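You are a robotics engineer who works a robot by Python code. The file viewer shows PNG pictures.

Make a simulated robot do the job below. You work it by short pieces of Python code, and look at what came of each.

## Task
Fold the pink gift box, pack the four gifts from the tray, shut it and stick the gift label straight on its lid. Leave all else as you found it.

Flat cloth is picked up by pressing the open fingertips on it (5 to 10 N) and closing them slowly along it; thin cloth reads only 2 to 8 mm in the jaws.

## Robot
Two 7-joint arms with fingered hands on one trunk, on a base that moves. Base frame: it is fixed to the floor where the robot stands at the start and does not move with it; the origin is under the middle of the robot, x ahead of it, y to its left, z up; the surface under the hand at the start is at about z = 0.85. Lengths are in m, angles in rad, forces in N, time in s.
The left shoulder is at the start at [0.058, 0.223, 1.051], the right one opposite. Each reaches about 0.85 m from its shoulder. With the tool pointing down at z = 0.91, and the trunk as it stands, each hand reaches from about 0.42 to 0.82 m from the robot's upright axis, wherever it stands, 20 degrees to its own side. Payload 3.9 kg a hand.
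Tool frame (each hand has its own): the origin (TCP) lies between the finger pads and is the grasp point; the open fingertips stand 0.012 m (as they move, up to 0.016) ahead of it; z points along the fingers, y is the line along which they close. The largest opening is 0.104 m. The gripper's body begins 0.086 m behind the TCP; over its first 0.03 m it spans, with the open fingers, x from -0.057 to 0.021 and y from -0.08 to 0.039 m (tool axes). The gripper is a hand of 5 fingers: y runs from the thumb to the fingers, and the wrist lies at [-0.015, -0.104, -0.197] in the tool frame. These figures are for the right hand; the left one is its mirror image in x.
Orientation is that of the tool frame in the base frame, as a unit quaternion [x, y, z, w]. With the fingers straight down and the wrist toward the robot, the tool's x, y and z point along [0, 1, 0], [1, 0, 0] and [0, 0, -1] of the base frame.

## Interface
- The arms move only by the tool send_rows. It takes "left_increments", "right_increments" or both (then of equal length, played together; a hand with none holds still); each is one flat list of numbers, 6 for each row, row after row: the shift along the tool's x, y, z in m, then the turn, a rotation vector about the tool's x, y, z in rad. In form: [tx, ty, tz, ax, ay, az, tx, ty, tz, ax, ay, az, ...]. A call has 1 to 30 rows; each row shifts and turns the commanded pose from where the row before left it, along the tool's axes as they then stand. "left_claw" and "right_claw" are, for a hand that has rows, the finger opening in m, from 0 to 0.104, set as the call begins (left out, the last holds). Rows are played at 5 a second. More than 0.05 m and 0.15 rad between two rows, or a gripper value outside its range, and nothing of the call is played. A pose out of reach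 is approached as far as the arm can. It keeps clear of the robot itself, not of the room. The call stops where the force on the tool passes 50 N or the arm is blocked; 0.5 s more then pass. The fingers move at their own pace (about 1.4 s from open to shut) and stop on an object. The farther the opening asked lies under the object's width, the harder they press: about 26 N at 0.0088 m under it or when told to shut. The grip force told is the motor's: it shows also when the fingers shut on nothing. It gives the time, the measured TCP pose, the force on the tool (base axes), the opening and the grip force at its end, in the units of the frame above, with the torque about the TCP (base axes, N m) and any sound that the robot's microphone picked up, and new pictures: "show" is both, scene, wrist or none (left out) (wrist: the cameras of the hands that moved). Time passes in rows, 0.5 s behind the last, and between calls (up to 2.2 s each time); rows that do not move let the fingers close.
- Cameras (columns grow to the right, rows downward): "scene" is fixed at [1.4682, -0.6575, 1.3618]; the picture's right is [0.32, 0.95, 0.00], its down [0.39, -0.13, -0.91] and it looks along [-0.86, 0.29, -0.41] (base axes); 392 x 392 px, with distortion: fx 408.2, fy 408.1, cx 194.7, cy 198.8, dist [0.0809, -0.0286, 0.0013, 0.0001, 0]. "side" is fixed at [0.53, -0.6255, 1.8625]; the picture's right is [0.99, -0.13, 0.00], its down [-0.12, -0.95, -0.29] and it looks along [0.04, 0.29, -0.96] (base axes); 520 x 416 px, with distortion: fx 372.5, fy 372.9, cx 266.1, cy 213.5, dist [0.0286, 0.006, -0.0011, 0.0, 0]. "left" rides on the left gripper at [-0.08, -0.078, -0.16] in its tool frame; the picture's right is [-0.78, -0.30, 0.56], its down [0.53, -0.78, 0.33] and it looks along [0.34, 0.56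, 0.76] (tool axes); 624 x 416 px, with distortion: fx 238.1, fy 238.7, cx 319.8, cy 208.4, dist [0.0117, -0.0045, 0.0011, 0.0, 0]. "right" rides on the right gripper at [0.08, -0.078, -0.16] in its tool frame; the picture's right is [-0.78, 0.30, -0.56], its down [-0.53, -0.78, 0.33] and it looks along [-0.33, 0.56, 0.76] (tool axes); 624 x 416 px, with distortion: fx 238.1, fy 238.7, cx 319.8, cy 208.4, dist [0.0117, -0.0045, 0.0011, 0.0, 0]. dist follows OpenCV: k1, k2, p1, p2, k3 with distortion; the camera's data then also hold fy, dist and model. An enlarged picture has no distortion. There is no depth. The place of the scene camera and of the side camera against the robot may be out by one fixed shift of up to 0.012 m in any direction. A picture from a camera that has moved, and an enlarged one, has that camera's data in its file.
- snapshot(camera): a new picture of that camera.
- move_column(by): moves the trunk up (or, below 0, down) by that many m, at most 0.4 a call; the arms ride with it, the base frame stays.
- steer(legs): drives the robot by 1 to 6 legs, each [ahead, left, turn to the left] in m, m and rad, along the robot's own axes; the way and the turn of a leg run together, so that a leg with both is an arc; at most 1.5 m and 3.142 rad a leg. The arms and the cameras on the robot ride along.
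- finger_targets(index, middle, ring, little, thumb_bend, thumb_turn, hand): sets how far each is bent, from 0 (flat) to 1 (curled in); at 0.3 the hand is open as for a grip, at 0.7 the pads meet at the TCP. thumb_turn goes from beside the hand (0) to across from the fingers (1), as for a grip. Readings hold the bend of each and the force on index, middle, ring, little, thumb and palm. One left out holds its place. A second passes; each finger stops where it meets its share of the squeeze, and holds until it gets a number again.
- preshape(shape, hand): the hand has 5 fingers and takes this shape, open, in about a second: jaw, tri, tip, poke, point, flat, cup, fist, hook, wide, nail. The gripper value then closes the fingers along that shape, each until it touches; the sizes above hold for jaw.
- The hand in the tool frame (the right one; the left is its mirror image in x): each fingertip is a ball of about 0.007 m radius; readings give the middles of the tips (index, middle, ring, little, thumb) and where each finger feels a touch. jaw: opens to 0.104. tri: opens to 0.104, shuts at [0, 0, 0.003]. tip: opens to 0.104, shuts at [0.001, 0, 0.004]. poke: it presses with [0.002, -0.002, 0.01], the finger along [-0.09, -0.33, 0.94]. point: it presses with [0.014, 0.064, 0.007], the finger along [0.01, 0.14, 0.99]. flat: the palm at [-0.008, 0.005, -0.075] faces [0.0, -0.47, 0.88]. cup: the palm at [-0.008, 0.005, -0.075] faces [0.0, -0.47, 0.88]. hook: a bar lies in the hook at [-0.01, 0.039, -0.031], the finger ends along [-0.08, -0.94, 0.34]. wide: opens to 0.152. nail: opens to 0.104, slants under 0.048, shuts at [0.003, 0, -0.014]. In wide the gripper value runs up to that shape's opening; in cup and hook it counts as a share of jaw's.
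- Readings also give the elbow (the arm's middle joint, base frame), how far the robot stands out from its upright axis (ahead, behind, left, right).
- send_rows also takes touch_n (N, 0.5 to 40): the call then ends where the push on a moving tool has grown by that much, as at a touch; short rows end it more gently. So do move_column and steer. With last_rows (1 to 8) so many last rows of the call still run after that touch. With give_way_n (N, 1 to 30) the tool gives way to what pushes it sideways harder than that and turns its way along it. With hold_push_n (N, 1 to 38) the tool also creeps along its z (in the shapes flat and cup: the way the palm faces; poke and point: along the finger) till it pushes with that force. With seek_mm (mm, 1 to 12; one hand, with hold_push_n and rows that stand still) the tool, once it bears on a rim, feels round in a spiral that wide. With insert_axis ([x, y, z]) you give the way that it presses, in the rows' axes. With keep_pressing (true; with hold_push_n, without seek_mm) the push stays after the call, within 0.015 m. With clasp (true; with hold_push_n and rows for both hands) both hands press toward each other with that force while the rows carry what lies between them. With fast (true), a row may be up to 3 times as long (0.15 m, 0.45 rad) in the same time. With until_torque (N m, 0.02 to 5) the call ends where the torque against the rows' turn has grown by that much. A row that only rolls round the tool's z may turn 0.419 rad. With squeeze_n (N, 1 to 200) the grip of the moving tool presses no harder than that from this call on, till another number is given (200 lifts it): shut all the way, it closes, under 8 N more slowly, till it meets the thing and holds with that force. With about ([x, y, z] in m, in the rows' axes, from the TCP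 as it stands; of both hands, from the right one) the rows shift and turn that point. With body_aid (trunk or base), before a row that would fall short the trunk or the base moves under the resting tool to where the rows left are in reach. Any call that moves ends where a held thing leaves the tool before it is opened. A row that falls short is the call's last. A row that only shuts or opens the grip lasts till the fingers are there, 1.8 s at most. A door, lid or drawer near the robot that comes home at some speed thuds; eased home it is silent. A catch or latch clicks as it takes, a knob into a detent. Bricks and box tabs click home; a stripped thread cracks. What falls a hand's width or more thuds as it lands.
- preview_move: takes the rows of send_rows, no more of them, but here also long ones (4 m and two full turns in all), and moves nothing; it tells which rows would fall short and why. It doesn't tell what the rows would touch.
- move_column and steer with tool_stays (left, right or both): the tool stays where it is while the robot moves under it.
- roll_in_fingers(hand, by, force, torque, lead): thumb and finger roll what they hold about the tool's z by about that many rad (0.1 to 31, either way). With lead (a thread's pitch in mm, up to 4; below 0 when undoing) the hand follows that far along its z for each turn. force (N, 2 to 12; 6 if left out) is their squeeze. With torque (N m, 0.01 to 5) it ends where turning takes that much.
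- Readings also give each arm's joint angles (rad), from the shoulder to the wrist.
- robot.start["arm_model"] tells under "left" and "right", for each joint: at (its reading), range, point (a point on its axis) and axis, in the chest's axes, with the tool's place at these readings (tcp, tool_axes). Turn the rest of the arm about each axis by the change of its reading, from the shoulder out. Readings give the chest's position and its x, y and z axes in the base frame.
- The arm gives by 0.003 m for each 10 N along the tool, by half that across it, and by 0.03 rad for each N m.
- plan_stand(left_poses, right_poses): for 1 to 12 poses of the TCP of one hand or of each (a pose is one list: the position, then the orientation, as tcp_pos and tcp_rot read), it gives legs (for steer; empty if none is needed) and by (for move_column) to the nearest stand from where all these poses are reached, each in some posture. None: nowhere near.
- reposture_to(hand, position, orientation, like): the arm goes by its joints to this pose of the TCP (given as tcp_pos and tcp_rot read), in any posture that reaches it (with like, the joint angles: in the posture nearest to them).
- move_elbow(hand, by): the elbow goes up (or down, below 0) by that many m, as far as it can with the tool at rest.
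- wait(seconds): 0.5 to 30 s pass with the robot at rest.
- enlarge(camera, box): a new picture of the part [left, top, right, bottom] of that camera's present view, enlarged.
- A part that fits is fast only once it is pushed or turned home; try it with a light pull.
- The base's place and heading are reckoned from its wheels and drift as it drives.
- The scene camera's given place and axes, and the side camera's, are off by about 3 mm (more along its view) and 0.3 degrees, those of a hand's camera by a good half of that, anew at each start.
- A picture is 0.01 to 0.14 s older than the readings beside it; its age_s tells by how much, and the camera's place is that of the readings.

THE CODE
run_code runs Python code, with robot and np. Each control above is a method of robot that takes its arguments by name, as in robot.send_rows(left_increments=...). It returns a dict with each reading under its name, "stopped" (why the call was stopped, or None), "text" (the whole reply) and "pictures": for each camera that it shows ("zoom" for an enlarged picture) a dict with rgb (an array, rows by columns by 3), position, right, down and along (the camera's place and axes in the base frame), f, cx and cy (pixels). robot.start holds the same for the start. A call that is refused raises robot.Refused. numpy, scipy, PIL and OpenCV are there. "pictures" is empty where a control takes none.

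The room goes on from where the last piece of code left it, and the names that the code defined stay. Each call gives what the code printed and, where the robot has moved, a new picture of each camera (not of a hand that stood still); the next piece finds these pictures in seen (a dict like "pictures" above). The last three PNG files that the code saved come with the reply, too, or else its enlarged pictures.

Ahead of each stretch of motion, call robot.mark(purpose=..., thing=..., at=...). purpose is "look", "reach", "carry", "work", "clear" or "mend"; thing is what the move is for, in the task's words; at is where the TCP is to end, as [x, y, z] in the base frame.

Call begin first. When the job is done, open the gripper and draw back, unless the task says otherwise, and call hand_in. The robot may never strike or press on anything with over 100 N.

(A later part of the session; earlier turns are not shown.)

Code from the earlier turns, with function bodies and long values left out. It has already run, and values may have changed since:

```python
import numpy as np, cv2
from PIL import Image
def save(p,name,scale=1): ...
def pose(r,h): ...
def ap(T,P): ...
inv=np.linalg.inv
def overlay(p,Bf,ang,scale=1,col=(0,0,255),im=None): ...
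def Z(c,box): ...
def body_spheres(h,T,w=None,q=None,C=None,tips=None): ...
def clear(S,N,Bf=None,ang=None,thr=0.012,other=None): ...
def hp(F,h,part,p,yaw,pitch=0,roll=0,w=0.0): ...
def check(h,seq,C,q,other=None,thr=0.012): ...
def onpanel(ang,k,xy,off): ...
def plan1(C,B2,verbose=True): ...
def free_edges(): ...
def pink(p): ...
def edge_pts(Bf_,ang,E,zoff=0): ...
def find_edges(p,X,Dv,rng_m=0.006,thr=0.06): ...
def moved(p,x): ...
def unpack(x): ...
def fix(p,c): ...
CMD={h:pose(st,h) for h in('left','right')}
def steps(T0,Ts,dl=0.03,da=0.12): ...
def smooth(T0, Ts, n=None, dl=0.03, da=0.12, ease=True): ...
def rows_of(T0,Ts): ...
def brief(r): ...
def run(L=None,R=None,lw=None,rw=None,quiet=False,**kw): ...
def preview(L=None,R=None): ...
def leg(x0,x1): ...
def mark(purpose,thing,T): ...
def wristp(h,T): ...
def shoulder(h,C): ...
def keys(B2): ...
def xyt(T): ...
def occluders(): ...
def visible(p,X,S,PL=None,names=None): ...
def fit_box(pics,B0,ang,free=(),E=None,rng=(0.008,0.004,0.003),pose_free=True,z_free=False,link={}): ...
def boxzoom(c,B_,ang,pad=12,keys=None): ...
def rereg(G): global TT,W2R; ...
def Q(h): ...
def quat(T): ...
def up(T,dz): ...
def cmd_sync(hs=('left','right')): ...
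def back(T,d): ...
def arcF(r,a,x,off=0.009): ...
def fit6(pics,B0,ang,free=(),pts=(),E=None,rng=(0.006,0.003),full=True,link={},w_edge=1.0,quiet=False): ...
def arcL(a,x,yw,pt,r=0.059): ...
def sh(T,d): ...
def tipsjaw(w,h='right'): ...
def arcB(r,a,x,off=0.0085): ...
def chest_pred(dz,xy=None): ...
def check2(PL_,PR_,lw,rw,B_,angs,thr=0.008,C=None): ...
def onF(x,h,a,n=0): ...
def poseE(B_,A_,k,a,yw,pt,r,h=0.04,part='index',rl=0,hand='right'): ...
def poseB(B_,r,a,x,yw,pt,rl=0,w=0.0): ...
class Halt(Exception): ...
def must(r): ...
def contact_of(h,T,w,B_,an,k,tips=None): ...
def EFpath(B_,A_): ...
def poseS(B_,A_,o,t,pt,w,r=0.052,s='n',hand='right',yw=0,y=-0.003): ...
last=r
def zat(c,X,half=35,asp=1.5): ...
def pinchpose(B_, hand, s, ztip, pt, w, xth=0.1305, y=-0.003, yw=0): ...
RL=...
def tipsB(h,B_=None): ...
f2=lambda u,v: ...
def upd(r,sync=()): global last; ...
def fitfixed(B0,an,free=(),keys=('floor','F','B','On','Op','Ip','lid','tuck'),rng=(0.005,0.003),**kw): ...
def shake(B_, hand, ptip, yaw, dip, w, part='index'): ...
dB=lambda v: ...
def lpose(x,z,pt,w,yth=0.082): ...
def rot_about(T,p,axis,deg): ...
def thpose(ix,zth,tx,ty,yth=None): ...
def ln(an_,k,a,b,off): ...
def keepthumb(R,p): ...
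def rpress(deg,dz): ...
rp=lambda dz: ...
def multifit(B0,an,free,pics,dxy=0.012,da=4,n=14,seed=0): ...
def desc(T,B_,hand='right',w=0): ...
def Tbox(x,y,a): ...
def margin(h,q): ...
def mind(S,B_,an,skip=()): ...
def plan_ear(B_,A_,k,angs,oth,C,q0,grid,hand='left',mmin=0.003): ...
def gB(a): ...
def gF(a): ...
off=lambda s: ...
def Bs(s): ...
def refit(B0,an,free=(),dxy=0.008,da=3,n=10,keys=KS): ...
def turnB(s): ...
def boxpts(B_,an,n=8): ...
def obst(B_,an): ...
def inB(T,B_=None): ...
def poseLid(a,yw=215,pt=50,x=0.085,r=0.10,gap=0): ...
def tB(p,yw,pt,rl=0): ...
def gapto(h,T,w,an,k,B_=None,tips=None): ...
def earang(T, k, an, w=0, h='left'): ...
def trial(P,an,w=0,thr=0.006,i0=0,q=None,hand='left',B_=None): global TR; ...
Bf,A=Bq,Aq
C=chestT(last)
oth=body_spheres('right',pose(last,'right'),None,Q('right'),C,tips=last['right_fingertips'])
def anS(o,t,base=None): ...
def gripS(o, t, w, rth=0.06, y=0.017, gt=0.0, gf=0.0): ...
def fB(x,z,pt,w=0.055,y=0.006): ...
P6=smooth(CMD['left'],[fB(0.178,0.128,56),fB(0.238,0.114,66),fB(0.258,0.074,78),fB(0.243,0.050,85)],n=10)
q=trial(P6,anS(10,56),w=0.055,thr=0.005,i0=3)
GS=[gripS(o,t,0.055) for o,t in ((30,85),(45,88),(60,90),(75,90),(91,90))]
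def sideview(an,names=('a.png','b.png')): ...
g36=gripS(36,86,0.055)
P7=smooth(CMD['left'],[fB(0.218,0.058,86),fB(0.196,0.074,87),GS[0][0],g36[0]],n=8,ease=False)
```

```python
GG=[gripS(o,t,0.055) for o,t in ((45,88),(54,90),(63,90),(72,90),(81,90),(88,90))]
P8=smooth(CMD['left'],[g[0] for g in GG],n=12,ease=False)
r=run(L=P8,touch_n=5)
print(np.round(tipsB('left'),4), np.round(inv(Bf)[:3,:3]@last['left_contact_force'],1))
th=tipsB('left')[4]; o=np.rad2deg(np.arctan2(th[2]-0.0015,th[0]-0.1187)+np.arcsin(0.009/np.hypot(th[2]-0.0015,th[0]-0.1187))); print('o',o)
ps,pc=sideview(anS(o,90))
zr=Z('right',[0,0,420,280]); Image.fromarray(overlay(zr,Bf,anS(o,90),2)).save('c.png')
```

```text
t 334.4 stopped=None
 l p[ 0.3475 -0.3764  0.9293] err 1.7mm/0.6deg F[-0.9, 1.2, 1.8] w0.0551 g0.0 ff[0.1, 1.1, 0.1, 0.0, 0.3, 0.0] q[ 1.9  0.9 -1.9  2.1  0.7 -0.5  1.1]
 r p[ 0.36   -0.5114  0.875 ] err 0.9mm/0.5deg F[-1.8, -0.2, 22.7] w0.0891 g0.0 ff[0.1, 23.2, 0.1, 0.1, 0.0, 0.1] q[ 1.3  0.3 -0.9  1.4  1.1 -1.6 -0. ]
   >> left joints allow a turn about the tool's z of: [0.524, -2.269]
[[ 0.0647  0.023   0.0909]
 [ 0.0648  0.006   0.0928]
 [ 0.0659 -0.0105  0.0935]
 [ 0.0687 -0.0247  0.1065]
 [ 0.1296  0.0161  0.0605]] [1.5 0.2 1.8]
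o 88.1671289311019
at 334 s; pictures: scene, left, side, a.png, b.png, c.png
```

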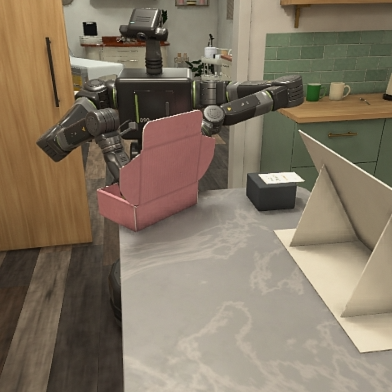

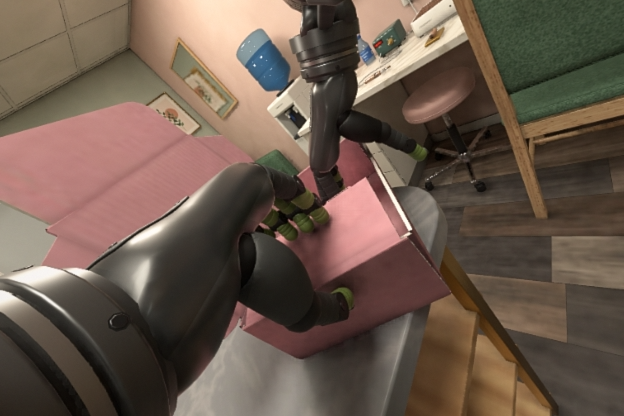

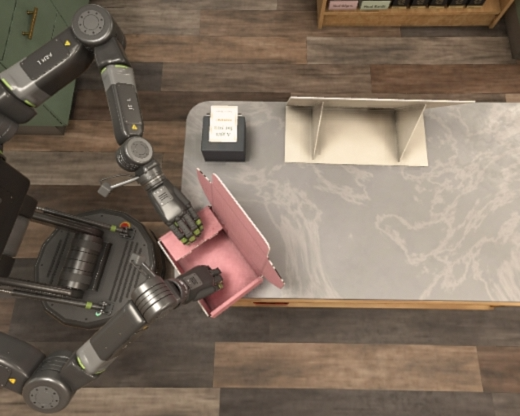

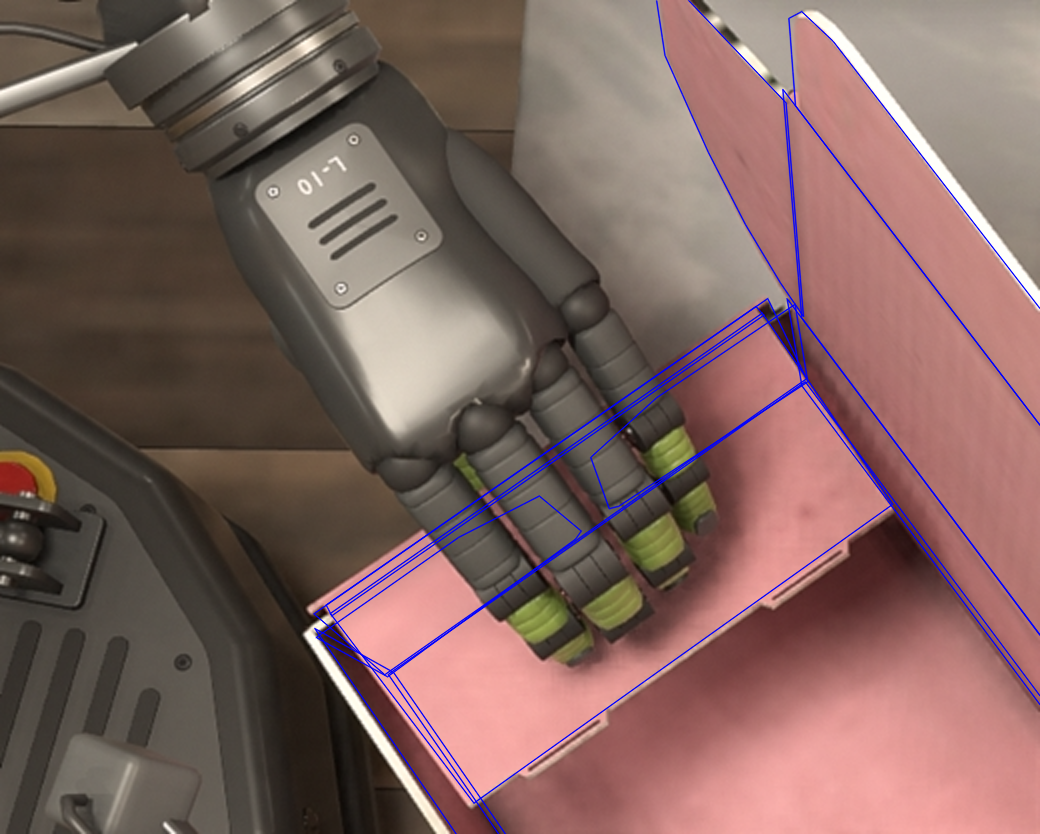

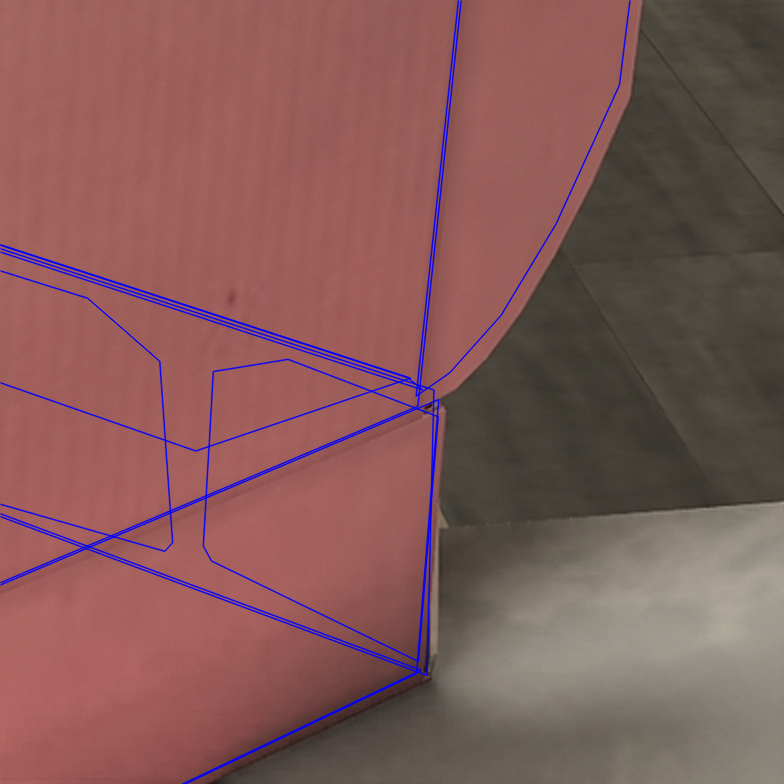

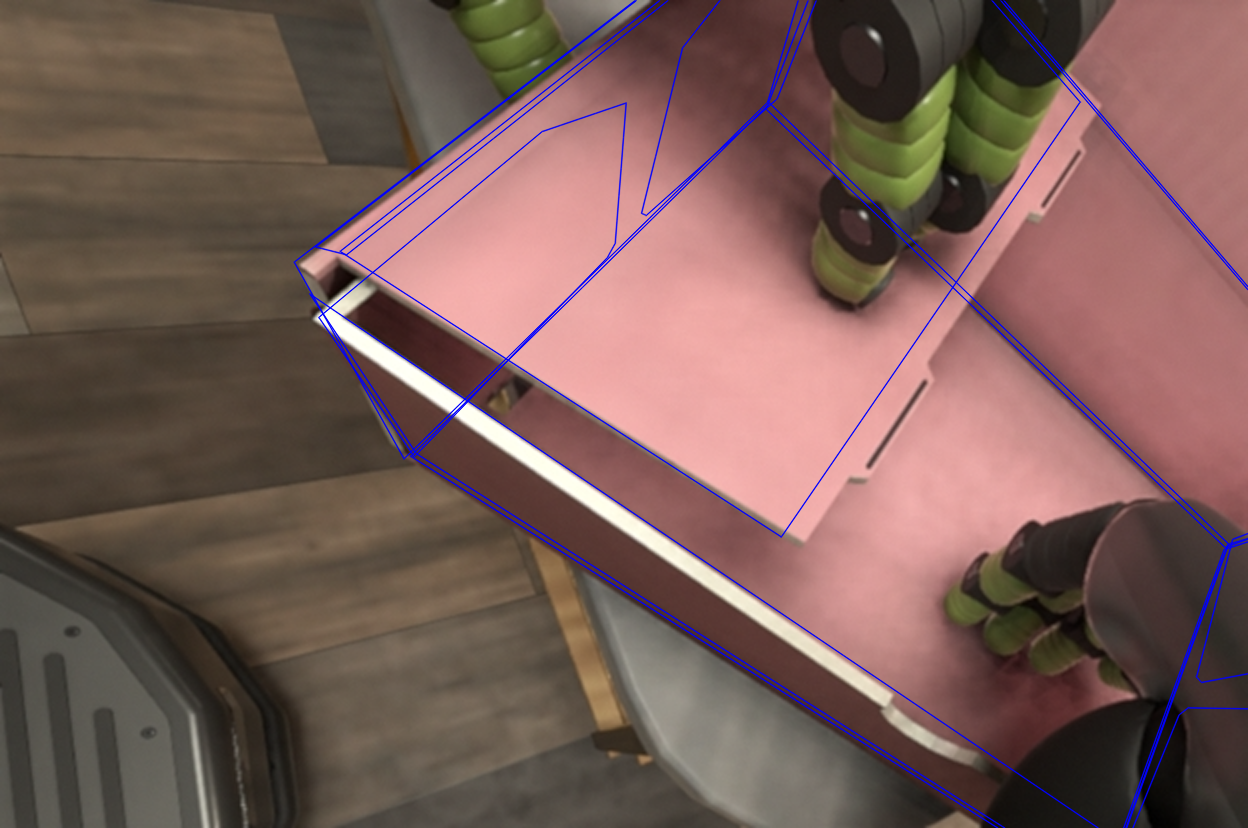

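```python
def tforced(T,w,o=90):
    for t in np.arange(185,60,-1.0):
        if gapto('left',T,w,anS(o,t),'Ip')[0]<0: return t,contact_of('left',T,w,Bf,anS(o,t),'Ip')
for w,L in RL:
    for z,pt in L:
        T=pinchpose(Bf,'left','p',z,pt,w,xth=0.1285,y=0.006)
        tp=ap(inv(Bf)@T,tipsjaw(w,'left')); t_,c_=tforced(T,w)
        print(w,z,pt,tp[[1,4]][:,[0,2]].round(3).tolist(),t_,c_,[(round(gapto('left',T,w,anS(90,t_),k)[0]*1000),gapto('left',T,w,anS(90,t_),k)[1]) for k in('Op','Sp')],clear(*body_spheres('left',T,w),None,None,0.01,oth))
```

```text
0.054 0.08 29 [[0.067, 0.08], [0.128, 0.048]] 100.0 ('middleTip', [0.245, 0.006]) [(1, 'thumbTip'), (11, 'thumb')] []
0.054 0.07 25 [[0.065, 0.07], [0.128, 0.042]] 111.0 ('middleTip', [0.247, 0.006]) [(1, 'thumbTip'), (11, 'thumb')] []
0.054 0.061 21 [[0.064, 0.061], [0.128, 0.038]] 119.0 ('middleTip', [0.251, 0.006]) [(1, 'thumbTip'), (9, 'thumb')] []
0.039 0.054 17 [[0.076, 0.054], [0.128, 0.04]] 135.0 ('middleTip', [0.242, 0.006]) [(1, 'thumbTip'), (10, 'thumb')] []
0.039 0.048 13 [[0.076, 0.048], [0.128, 0.037]] 139.0 ('middleTip', [0.246, 0.006]) [(1, 'thumbTip'), (7, 'thumb')] []
0.039 0.043 10 [[0.075, 0.043], [0.128, 0.035]] 142.0 ('middleTip', [0.249, 0.006]) [(1, 'thumbTip'), (5, 'thumb')] []
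0.022 0.038 6 [[0.092, 0.038], [0.128, 0.036]] 163.0 ('middleTip', [0.242, 0.006]) [(1, 'thumbTip'), (6, 'thumb')] []
0.022 0.034 3 [[0.091, 0.034], [0.128, 0.034]] 164.0 ('middleTip', [0.245, 0.006]) [(1, 'thumbTip'), (4, 'thumb')] []
0.022 0.032 1 [[0.091, 0.032], [0.128, 0.033]] 165.0 ('middleTip', [0.247, 0.006]) [(1, 'thumbTip'), (2, 'thumb')] []
at 334 s; pictures: none, as the robot has not moved
```

```python
def FB(h='left'): return np.round(inv(Bf)[:3,:3]@np.array(last[h+'_contact_force']),1)
mark('work','pink gift box (roll the inner wall in)',pinchpose(Bf,'left','p',0.032,1,0.022,xth=0.1285,y=0.006))
for w,L in [(0.055,[(0.083,26),(0.072,24),(0.062,21)]),(0.039,[(0.054,17),(0.048,13),(0.043,10)])]:
    P=[pinchpose(Bf,'left','p',z,pt,w,xth=0.1285,y=0.006) for z,pt in L]
    r=must(run(L=P,lw=None if w==0.055 else w))
    print(FB(),np.round(tipsB('left')[[1,4]],4).tolist())
    if max(last['left_finger forces'])>10: break
an=anS(90,142); ps,pc=sideview(an)
zr=Z('right',[0,0,420,280]); Image.fromarray(overlay(zr,Bf,an,2)).save('c.png')
```

```text
t 335.4 stopped=None
 l p[ 0.3498 -0.3797  0.9053] err 3.6mm/0.7deg F[0.1, 1.3, 3.0] w0.0562 g0.1 ff[0.2, 2.2, 0.0, 0.1, 1.3, 0.1] q[ 2.   0.8 -2.   2.   0.8 -0.5  1. ]
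 r p[ 0.36   -0.5117  0.875 ] err 0.6mm/0.6deg F[-2.1, -1.7, 23.4] w0.0895 g0.0 ff[0.0, 23.2, 0.1, 0.0, 0.1, 0.1] q[ 1.3  0.3 -0.9  1.4  1.1 -1.6 -0. ]
   >> left joints allow a turn about the tool's z of: [0.349, -2.443]
[ 1.1 -0.7  3. ] [[0.0603, 0.0064, 0.0638], [0.1271, 0.0157, 0.0393]]
t 336.5 stopped=None
 l p[ 0.3471 -0.3744  0.8926] err 2.7mm/0.7deg F[0.1, 0.2, 2.6] w0.0435 g5.6 ff[1.7, 0.9, 0.0, 0.0, 2.0, 0.0] q[ 2.1  0.7 -2.1  2.   1.2 -0.5  0.8]
 r p[ 0.3595 -0.5123  0.8768] err 2.2mm/0.5deg F[-3.4, -1.7, 24.7] w0.0906 g0.1 ff[0.0, 24.9, 0.0, 0.0, 0.1, 0.1] q[ 1.3  0.3 -0.9  1.4  1.1 -1.6 -0. ]
   >> left joints allow a turn about the tool's z of: [0.0, -2.443]
[ 0.1 -0.2  2.6] [[0.0693, 0.0052, 0.0436], [0.1266, 0.0163, 0.0353]]
at 337 s; pictures: scene, left, side, a.png, b.png, c.png
```

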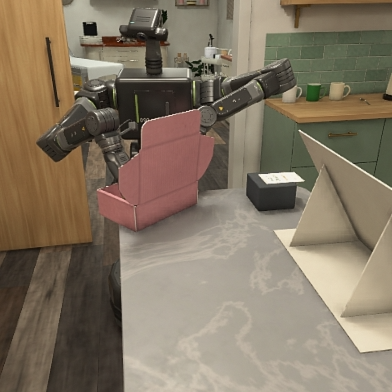

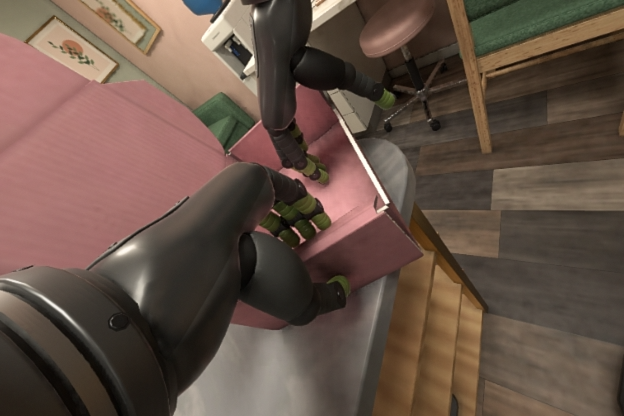

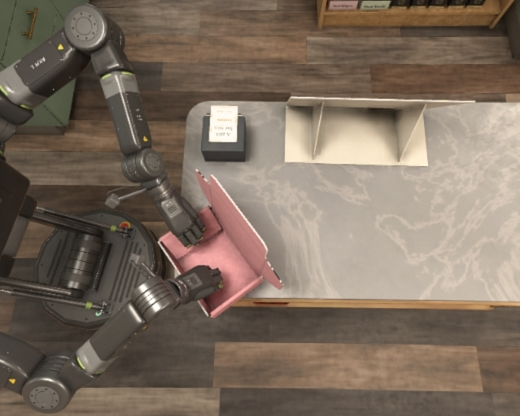

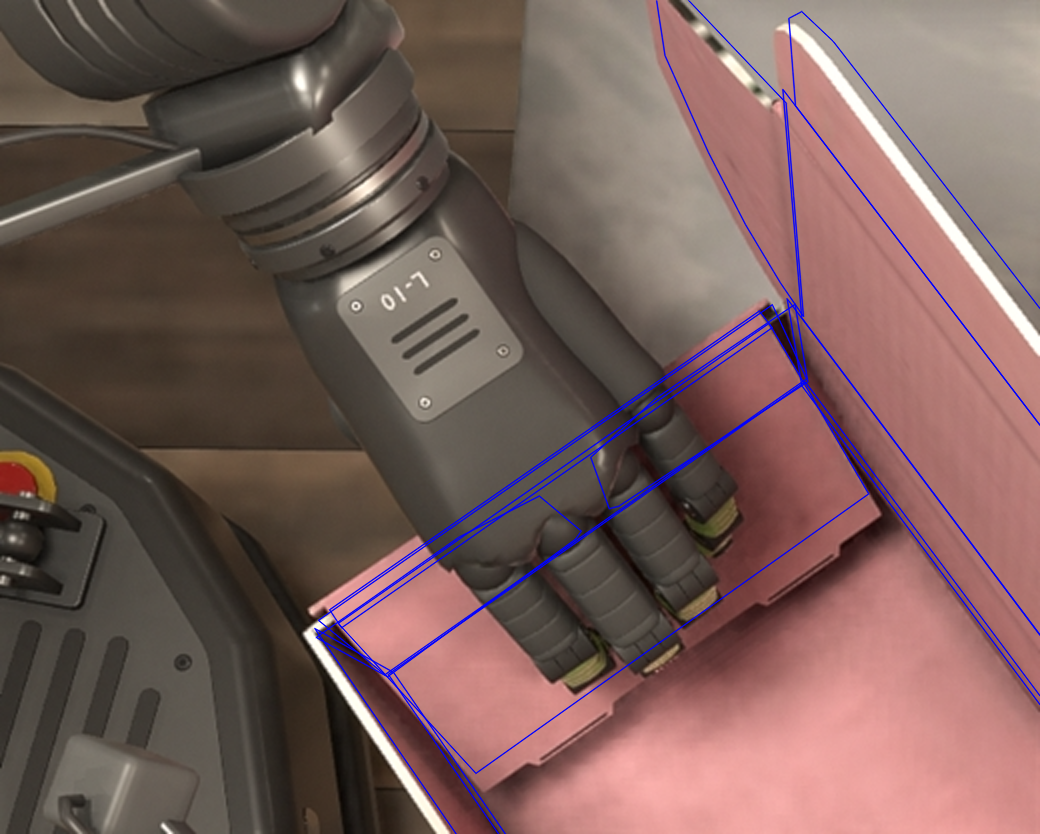

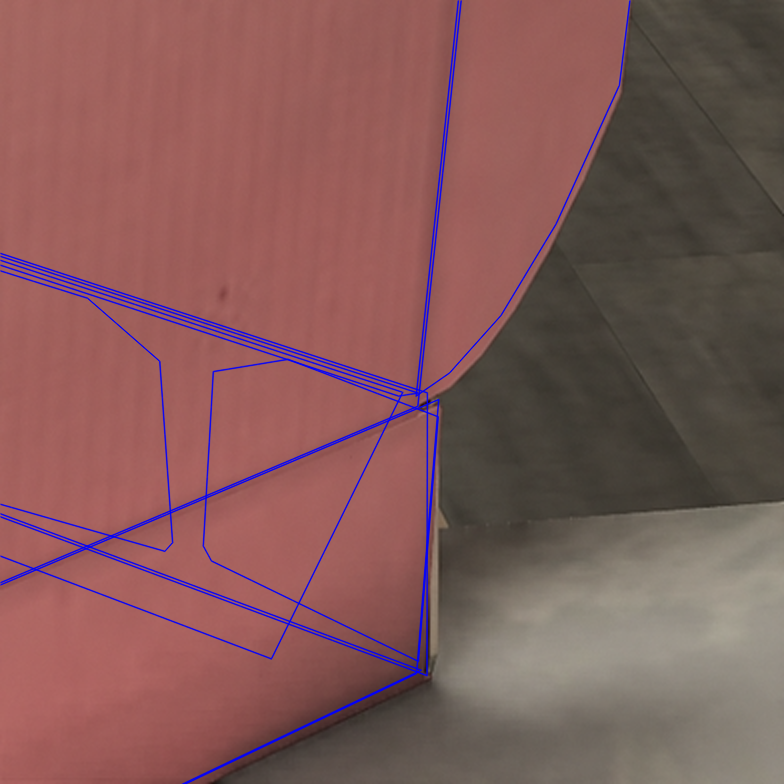

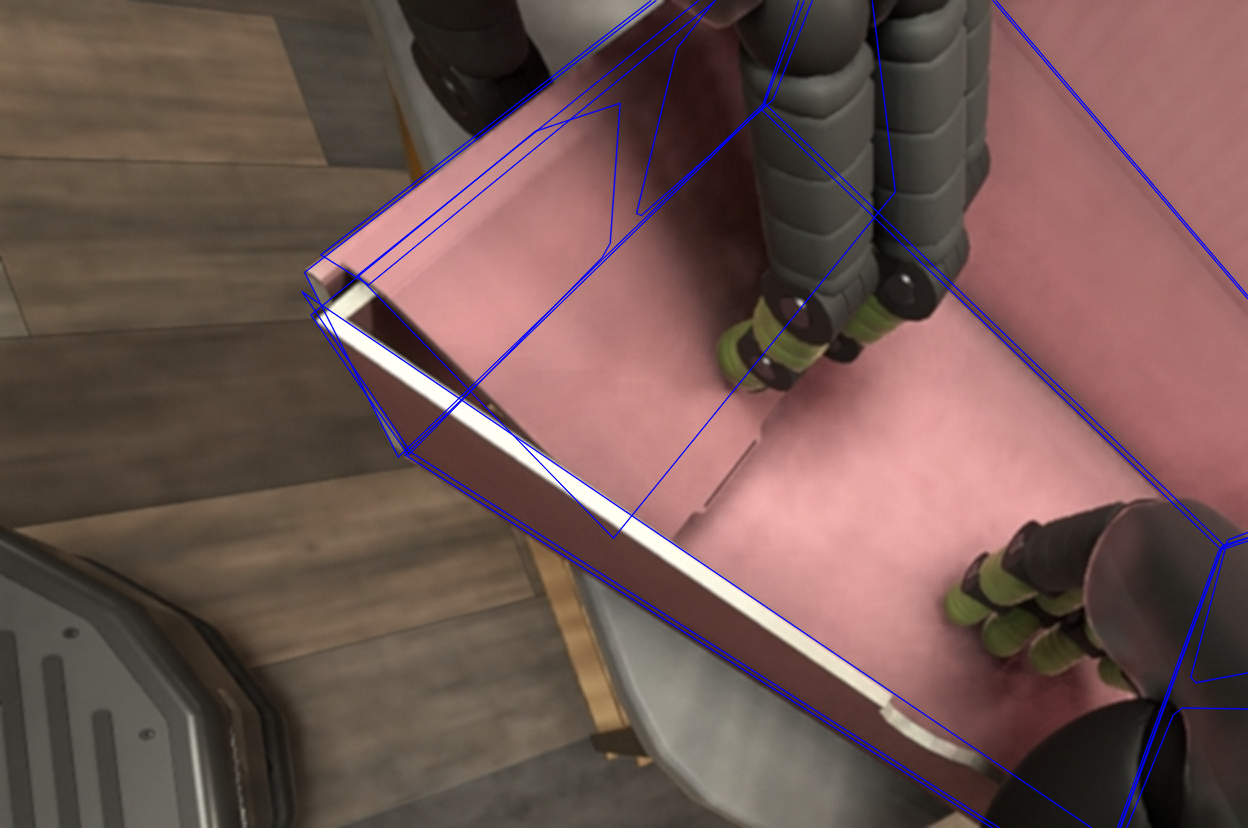

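```python
w=0.022; P=[pinchpose(Bf,'left','p',z,pt,w,xth=0.1295,y=0.006) for z,pt in [(0.038,8),(0.033,6),(0.029,5)]]
r=must(run(L=P,lw=w))
print(FB(),np.round(tipsB('left')[[1,4]],4).tolist(),last.get('left_touch'))
an=anS(90,160); ps,pc=sideview(an)
zr=Z('right',[0,0,420,280]); Image.fromarray(overlay(zr,Bf,an,2)).save('c.png')
```

```text
t 338.0 stopped=None
 l p[ 0.3412 -0.3655  0.8841] err 2.9mm/0.6deg F[-0.6, 3.1, 6.8] w0.0275 g15.0 ff[4.7, 2.0, 0.1, 0.1, 8.6, 0.0] q[ 2.2  0.7 -2.2  1.9  1.3 -0.5  0.7]
 r p[ 0.3591 -0.5114  0.8753] err 1.5mm/0.6deg F[-2.5, -1.7, 24.1] w0.0895 g0.0 ff[0.0, 23.3, 0.0, 0.0, 0.0, 0.1] q[ 1.3  0.3 -0.9  1.4  1.1 -1.6 -0. ]
   >> left joints allow a turn about the tool's z of: [0.0, -2.618]
[ 3.  -1.   6.8] [[0.0919, 0.0069, 0.032], [0.126, 0.0165, 0.0316]] [[-0.0059, 0.0137, 0.0034], [0.0119, 0.0124, 0.0044], None, None, [0.0001, -0.0105, 0.0017]]
at 338 s; pictures: scene, left, side, a.png, b.png, c.png
```

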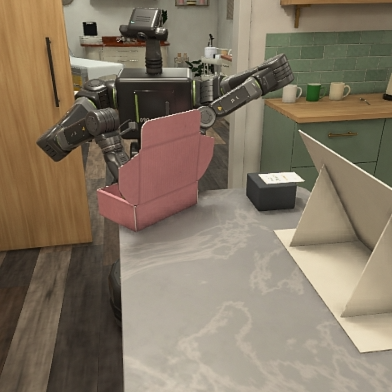

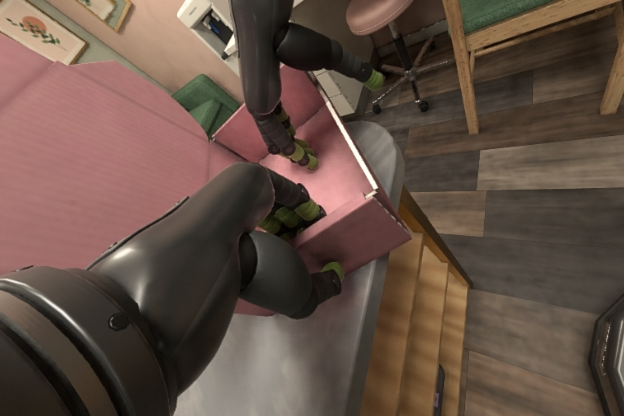

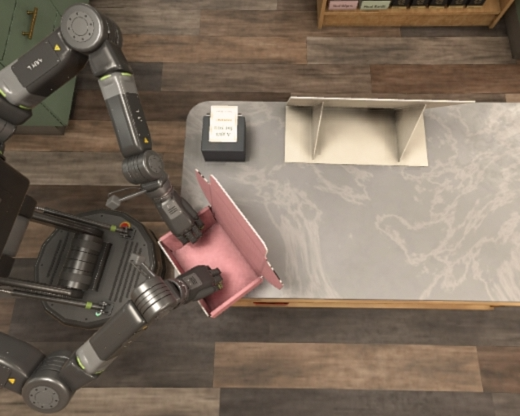

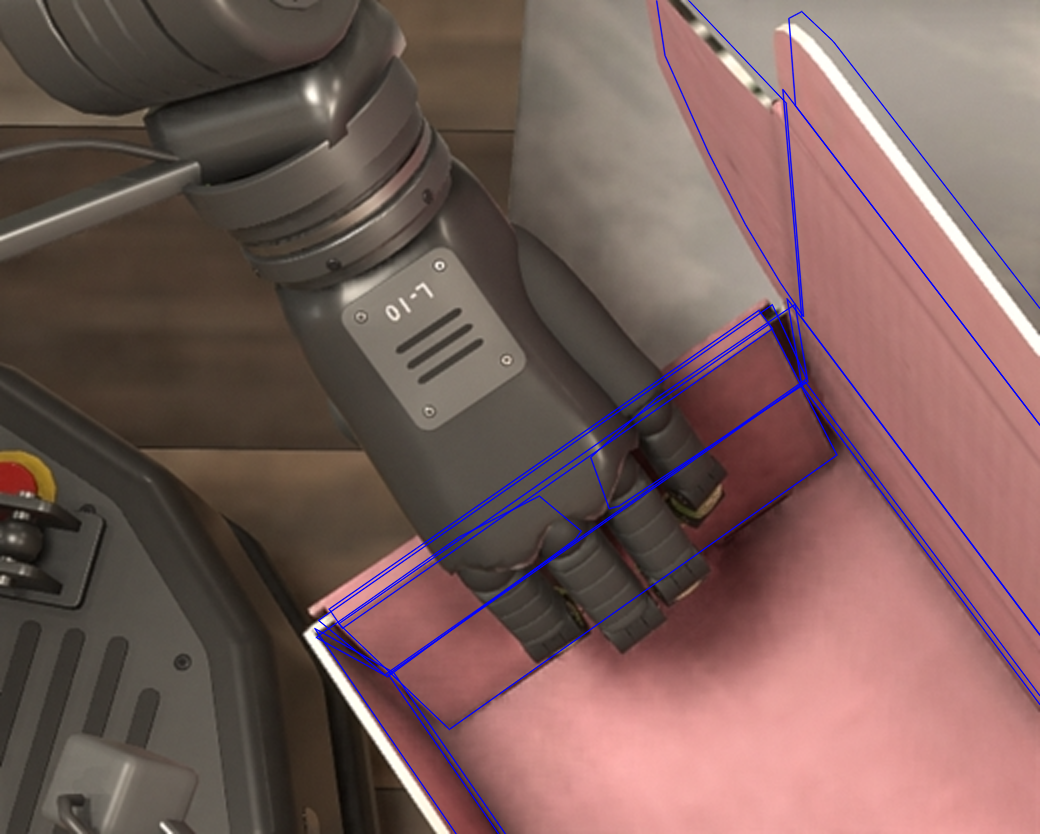

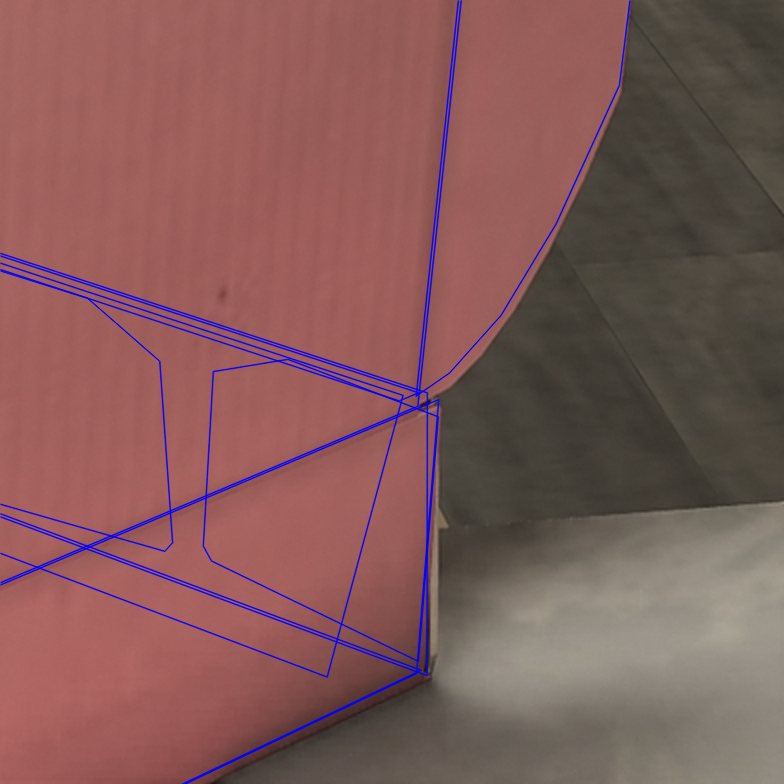

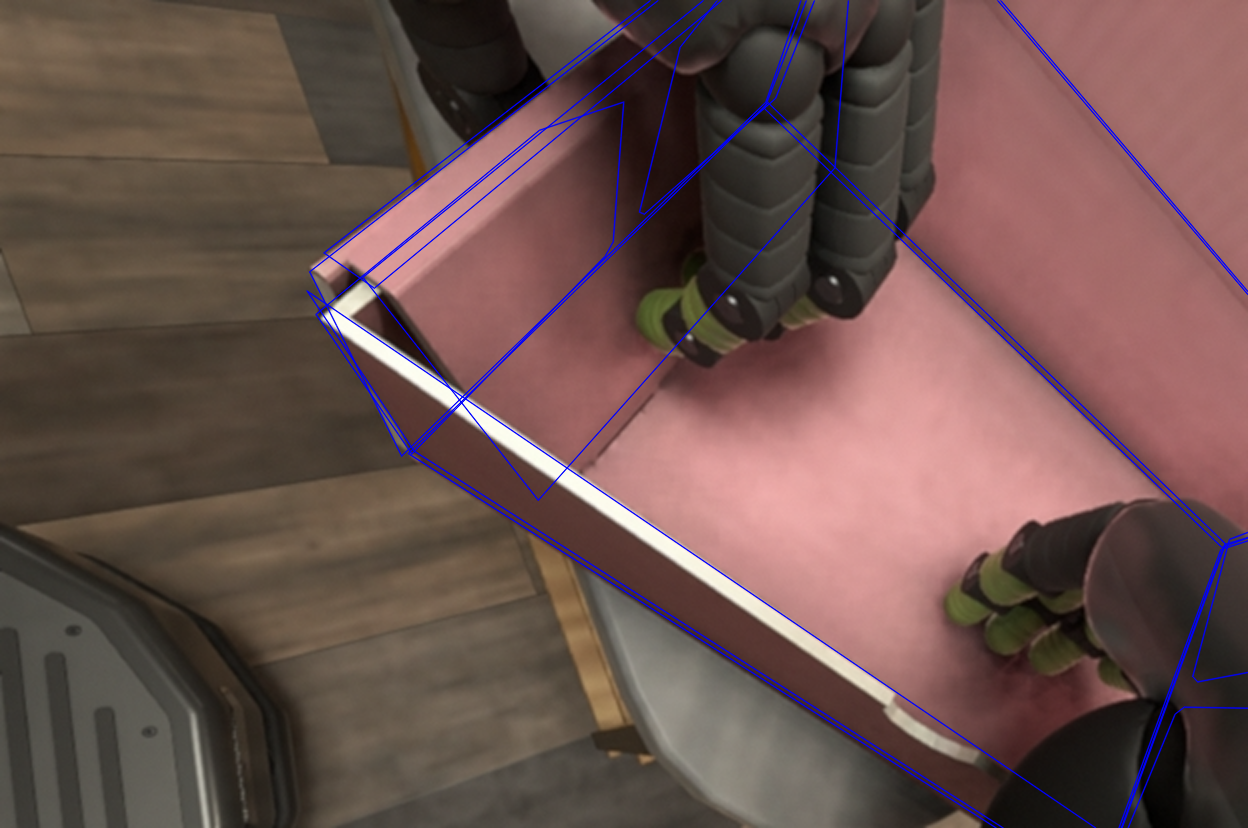

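```python
print(np.round(tipsB('left'),4)); print(last['left_fingertips'],last['left_bend'])
z1=Z('right',[80,60,260,190]); z2=zat('side',ap(Bf,[0.105,-0.05,0.04]),16); z3=zat('side',ap(Bf,[0.105,0.055,0.04]),16); z4=Z('left',[320,165,420,250])
an=dict(A,Op=89,Sp=90,Ip=70,eFp=90,eBp=90,B=86.5)
Image.fromarray(overlay(z1,Bf,an,2)).save('a.png'); Image.fromarray(np.hstack([overlay(z2,Bf,an,1.5),overlay(z3,Bf,an,1.5)])).save('b.png'); save(z4,'c.png',2)
```

```text
[[ 0.0925  0.0224  0.033 ]
 [ 0.0919  0.0069  0.032 ]
 [ 0.0874 -0.0095  0.0361]
 [ 0.0935 -0.0249  0.0467]
 [ 0.126   0.0165  0.0316]]
[[-0.0054, 0.0178, 0.0028], [0.0101, 0.0182, 0.0038], [0.0265, 0.0229, 0.0001], [0.0419, 0.0176, -0.011], [0.0001, -0.0157, 0.001]] [0.63, 0.62, 0.58, 0.63, 0.6, 1.0]
at 338 s; pictures: a.png, b.png, c.png
```

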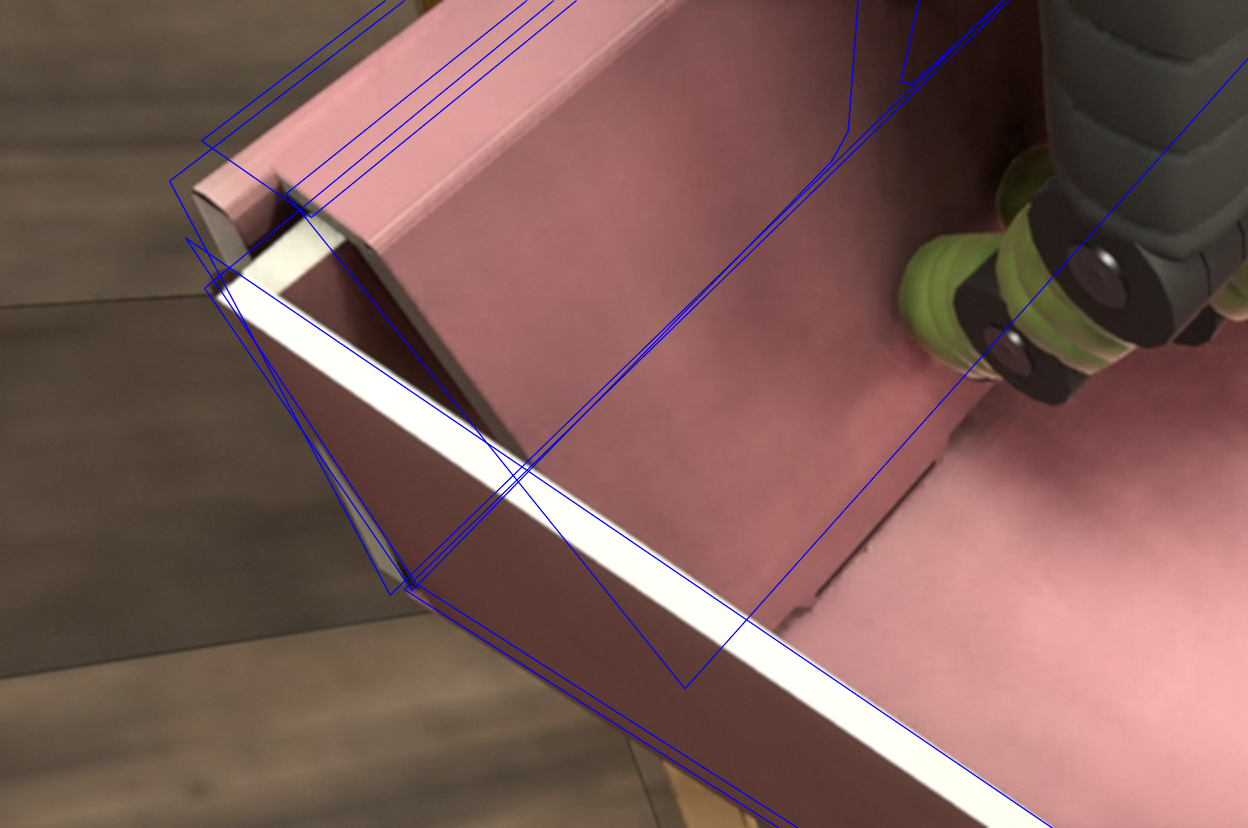

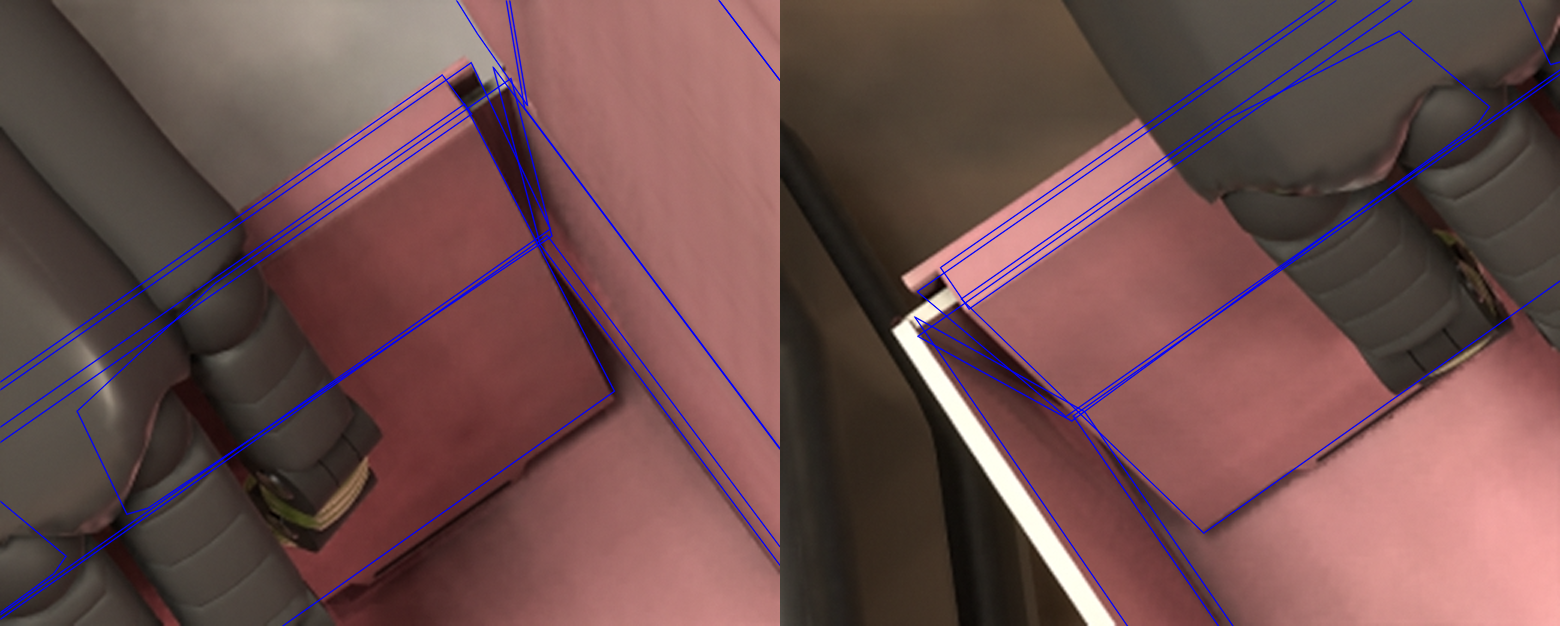

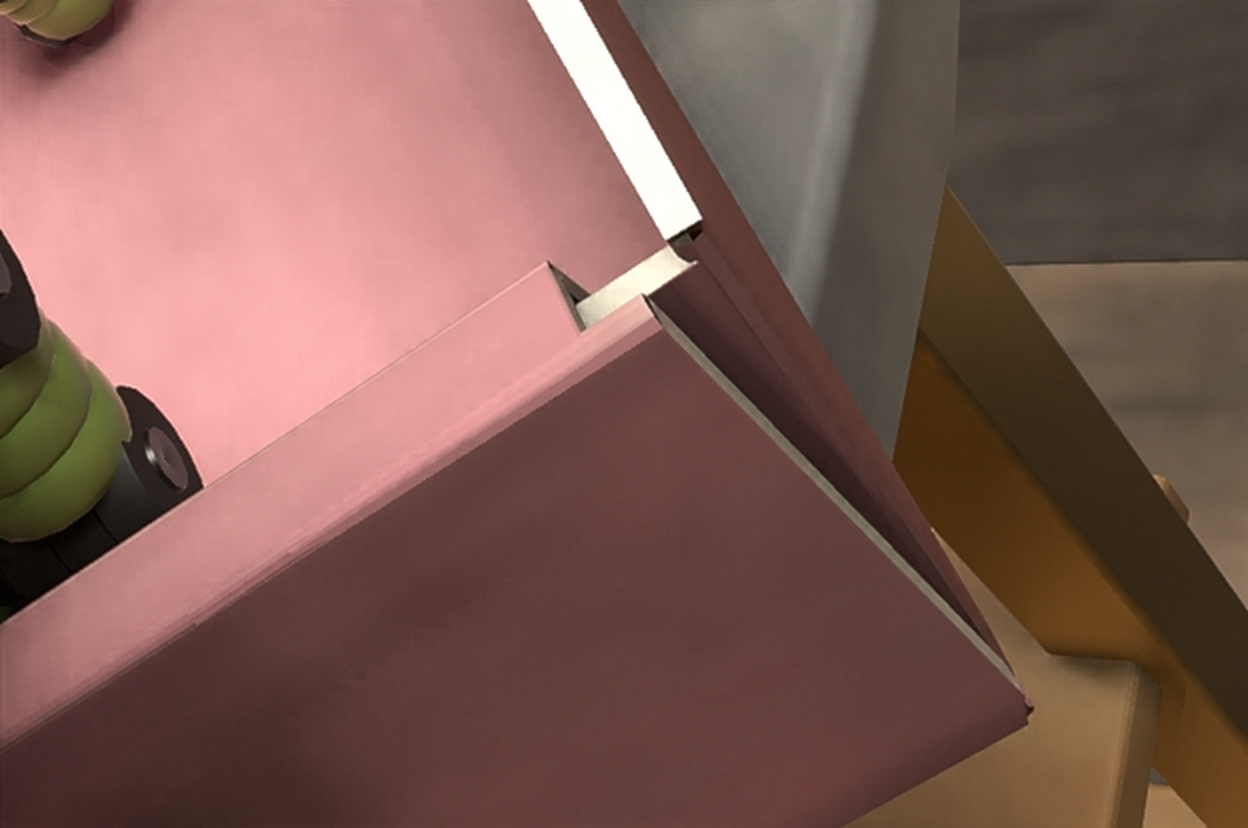

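```python
print(inB(CMD['left']),inB(pose(last,'left')))
T1=tB([0.1130,0.017,0.0350],180,8); T2=tB([0.1145,0.017,0.0365],180,11)
r=must(run(L=[T1,T2,T2,T2],lw=0.0,squeeze_n=15))
print(FB(),np.round(tipsB('left'),4).tolist(),last.get('left_touch'))
def footview(an):
    z1=Z('right',[80,40,280,180]); z2=zat('side',ap(Bf,[0.105,-0.05,0.04]),16); z3=zat('side',ap(Bf,[0.105,0.055,0.04]),16); z4=Z('left',[320,150,430,260])
    save(z1,'a.png',2); Image.fromarray(np.hstack([overlay(z2,Bf,an,1.5),overlay(z3,Bf,an,1.5)])).save('b.png'); save(z4,'c.png',2)
footview(dict(A,Op=90,Sp=90,Ip=90,eFp=90,eBp=90,B=86.5))
```

```text
([0.1113, 0.017, 0.0314], 'yaw 180', 'pitch 5') ([0.1104, 0.0168, 0.0341], 'yaw 179', 'pitch 5')
t 339.4 stopped=None
 l p[ 0.34   -0.3636  0.886 ] err 1.9mm/0.9deg F[1.6, -2.3, 0.7] w0.0201 g15.0 ff[6.5, 4.1, 0.1, 1.3, 10.6, 0.0] q[ 2.1  0.8 -2.2  2.   1.1 -0.5  0.8]
 r p[ 0.3594 -0.5121  0.876 ] err 1.5mm/0.5deg F[-2.0, 0.1, 24.9] w0.0896 g0.0 ff[0.0, 24.7, 0.0, 0.0, 0.1, 0.1] q[ 1.3  0.3 -0.9  1.4  1.1 -1.6 -0. ]
   >> left joints allow a turn about the tool's z of: [0.0, -2.443]
[-2.8 -0.2  0.7] [[0.0951, 0.0222, 0.0354], [0.0937, 0.0058, 0.0349], [0.0917, -0.0095, 0.0402], [0.0994, -0.0258, 0.0497], [0.1269, 0.0171, 0.0316]] [[-0.0047, 0.0133, 0.0045], [0.0111, 0.0131, 0.0051], None, [0.044, 0.0112, -0.012], [0.0004, -0.0088, 0.0031]]
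at 339 s; pictures: scene, left, side, a.png, b.png, c.png
```

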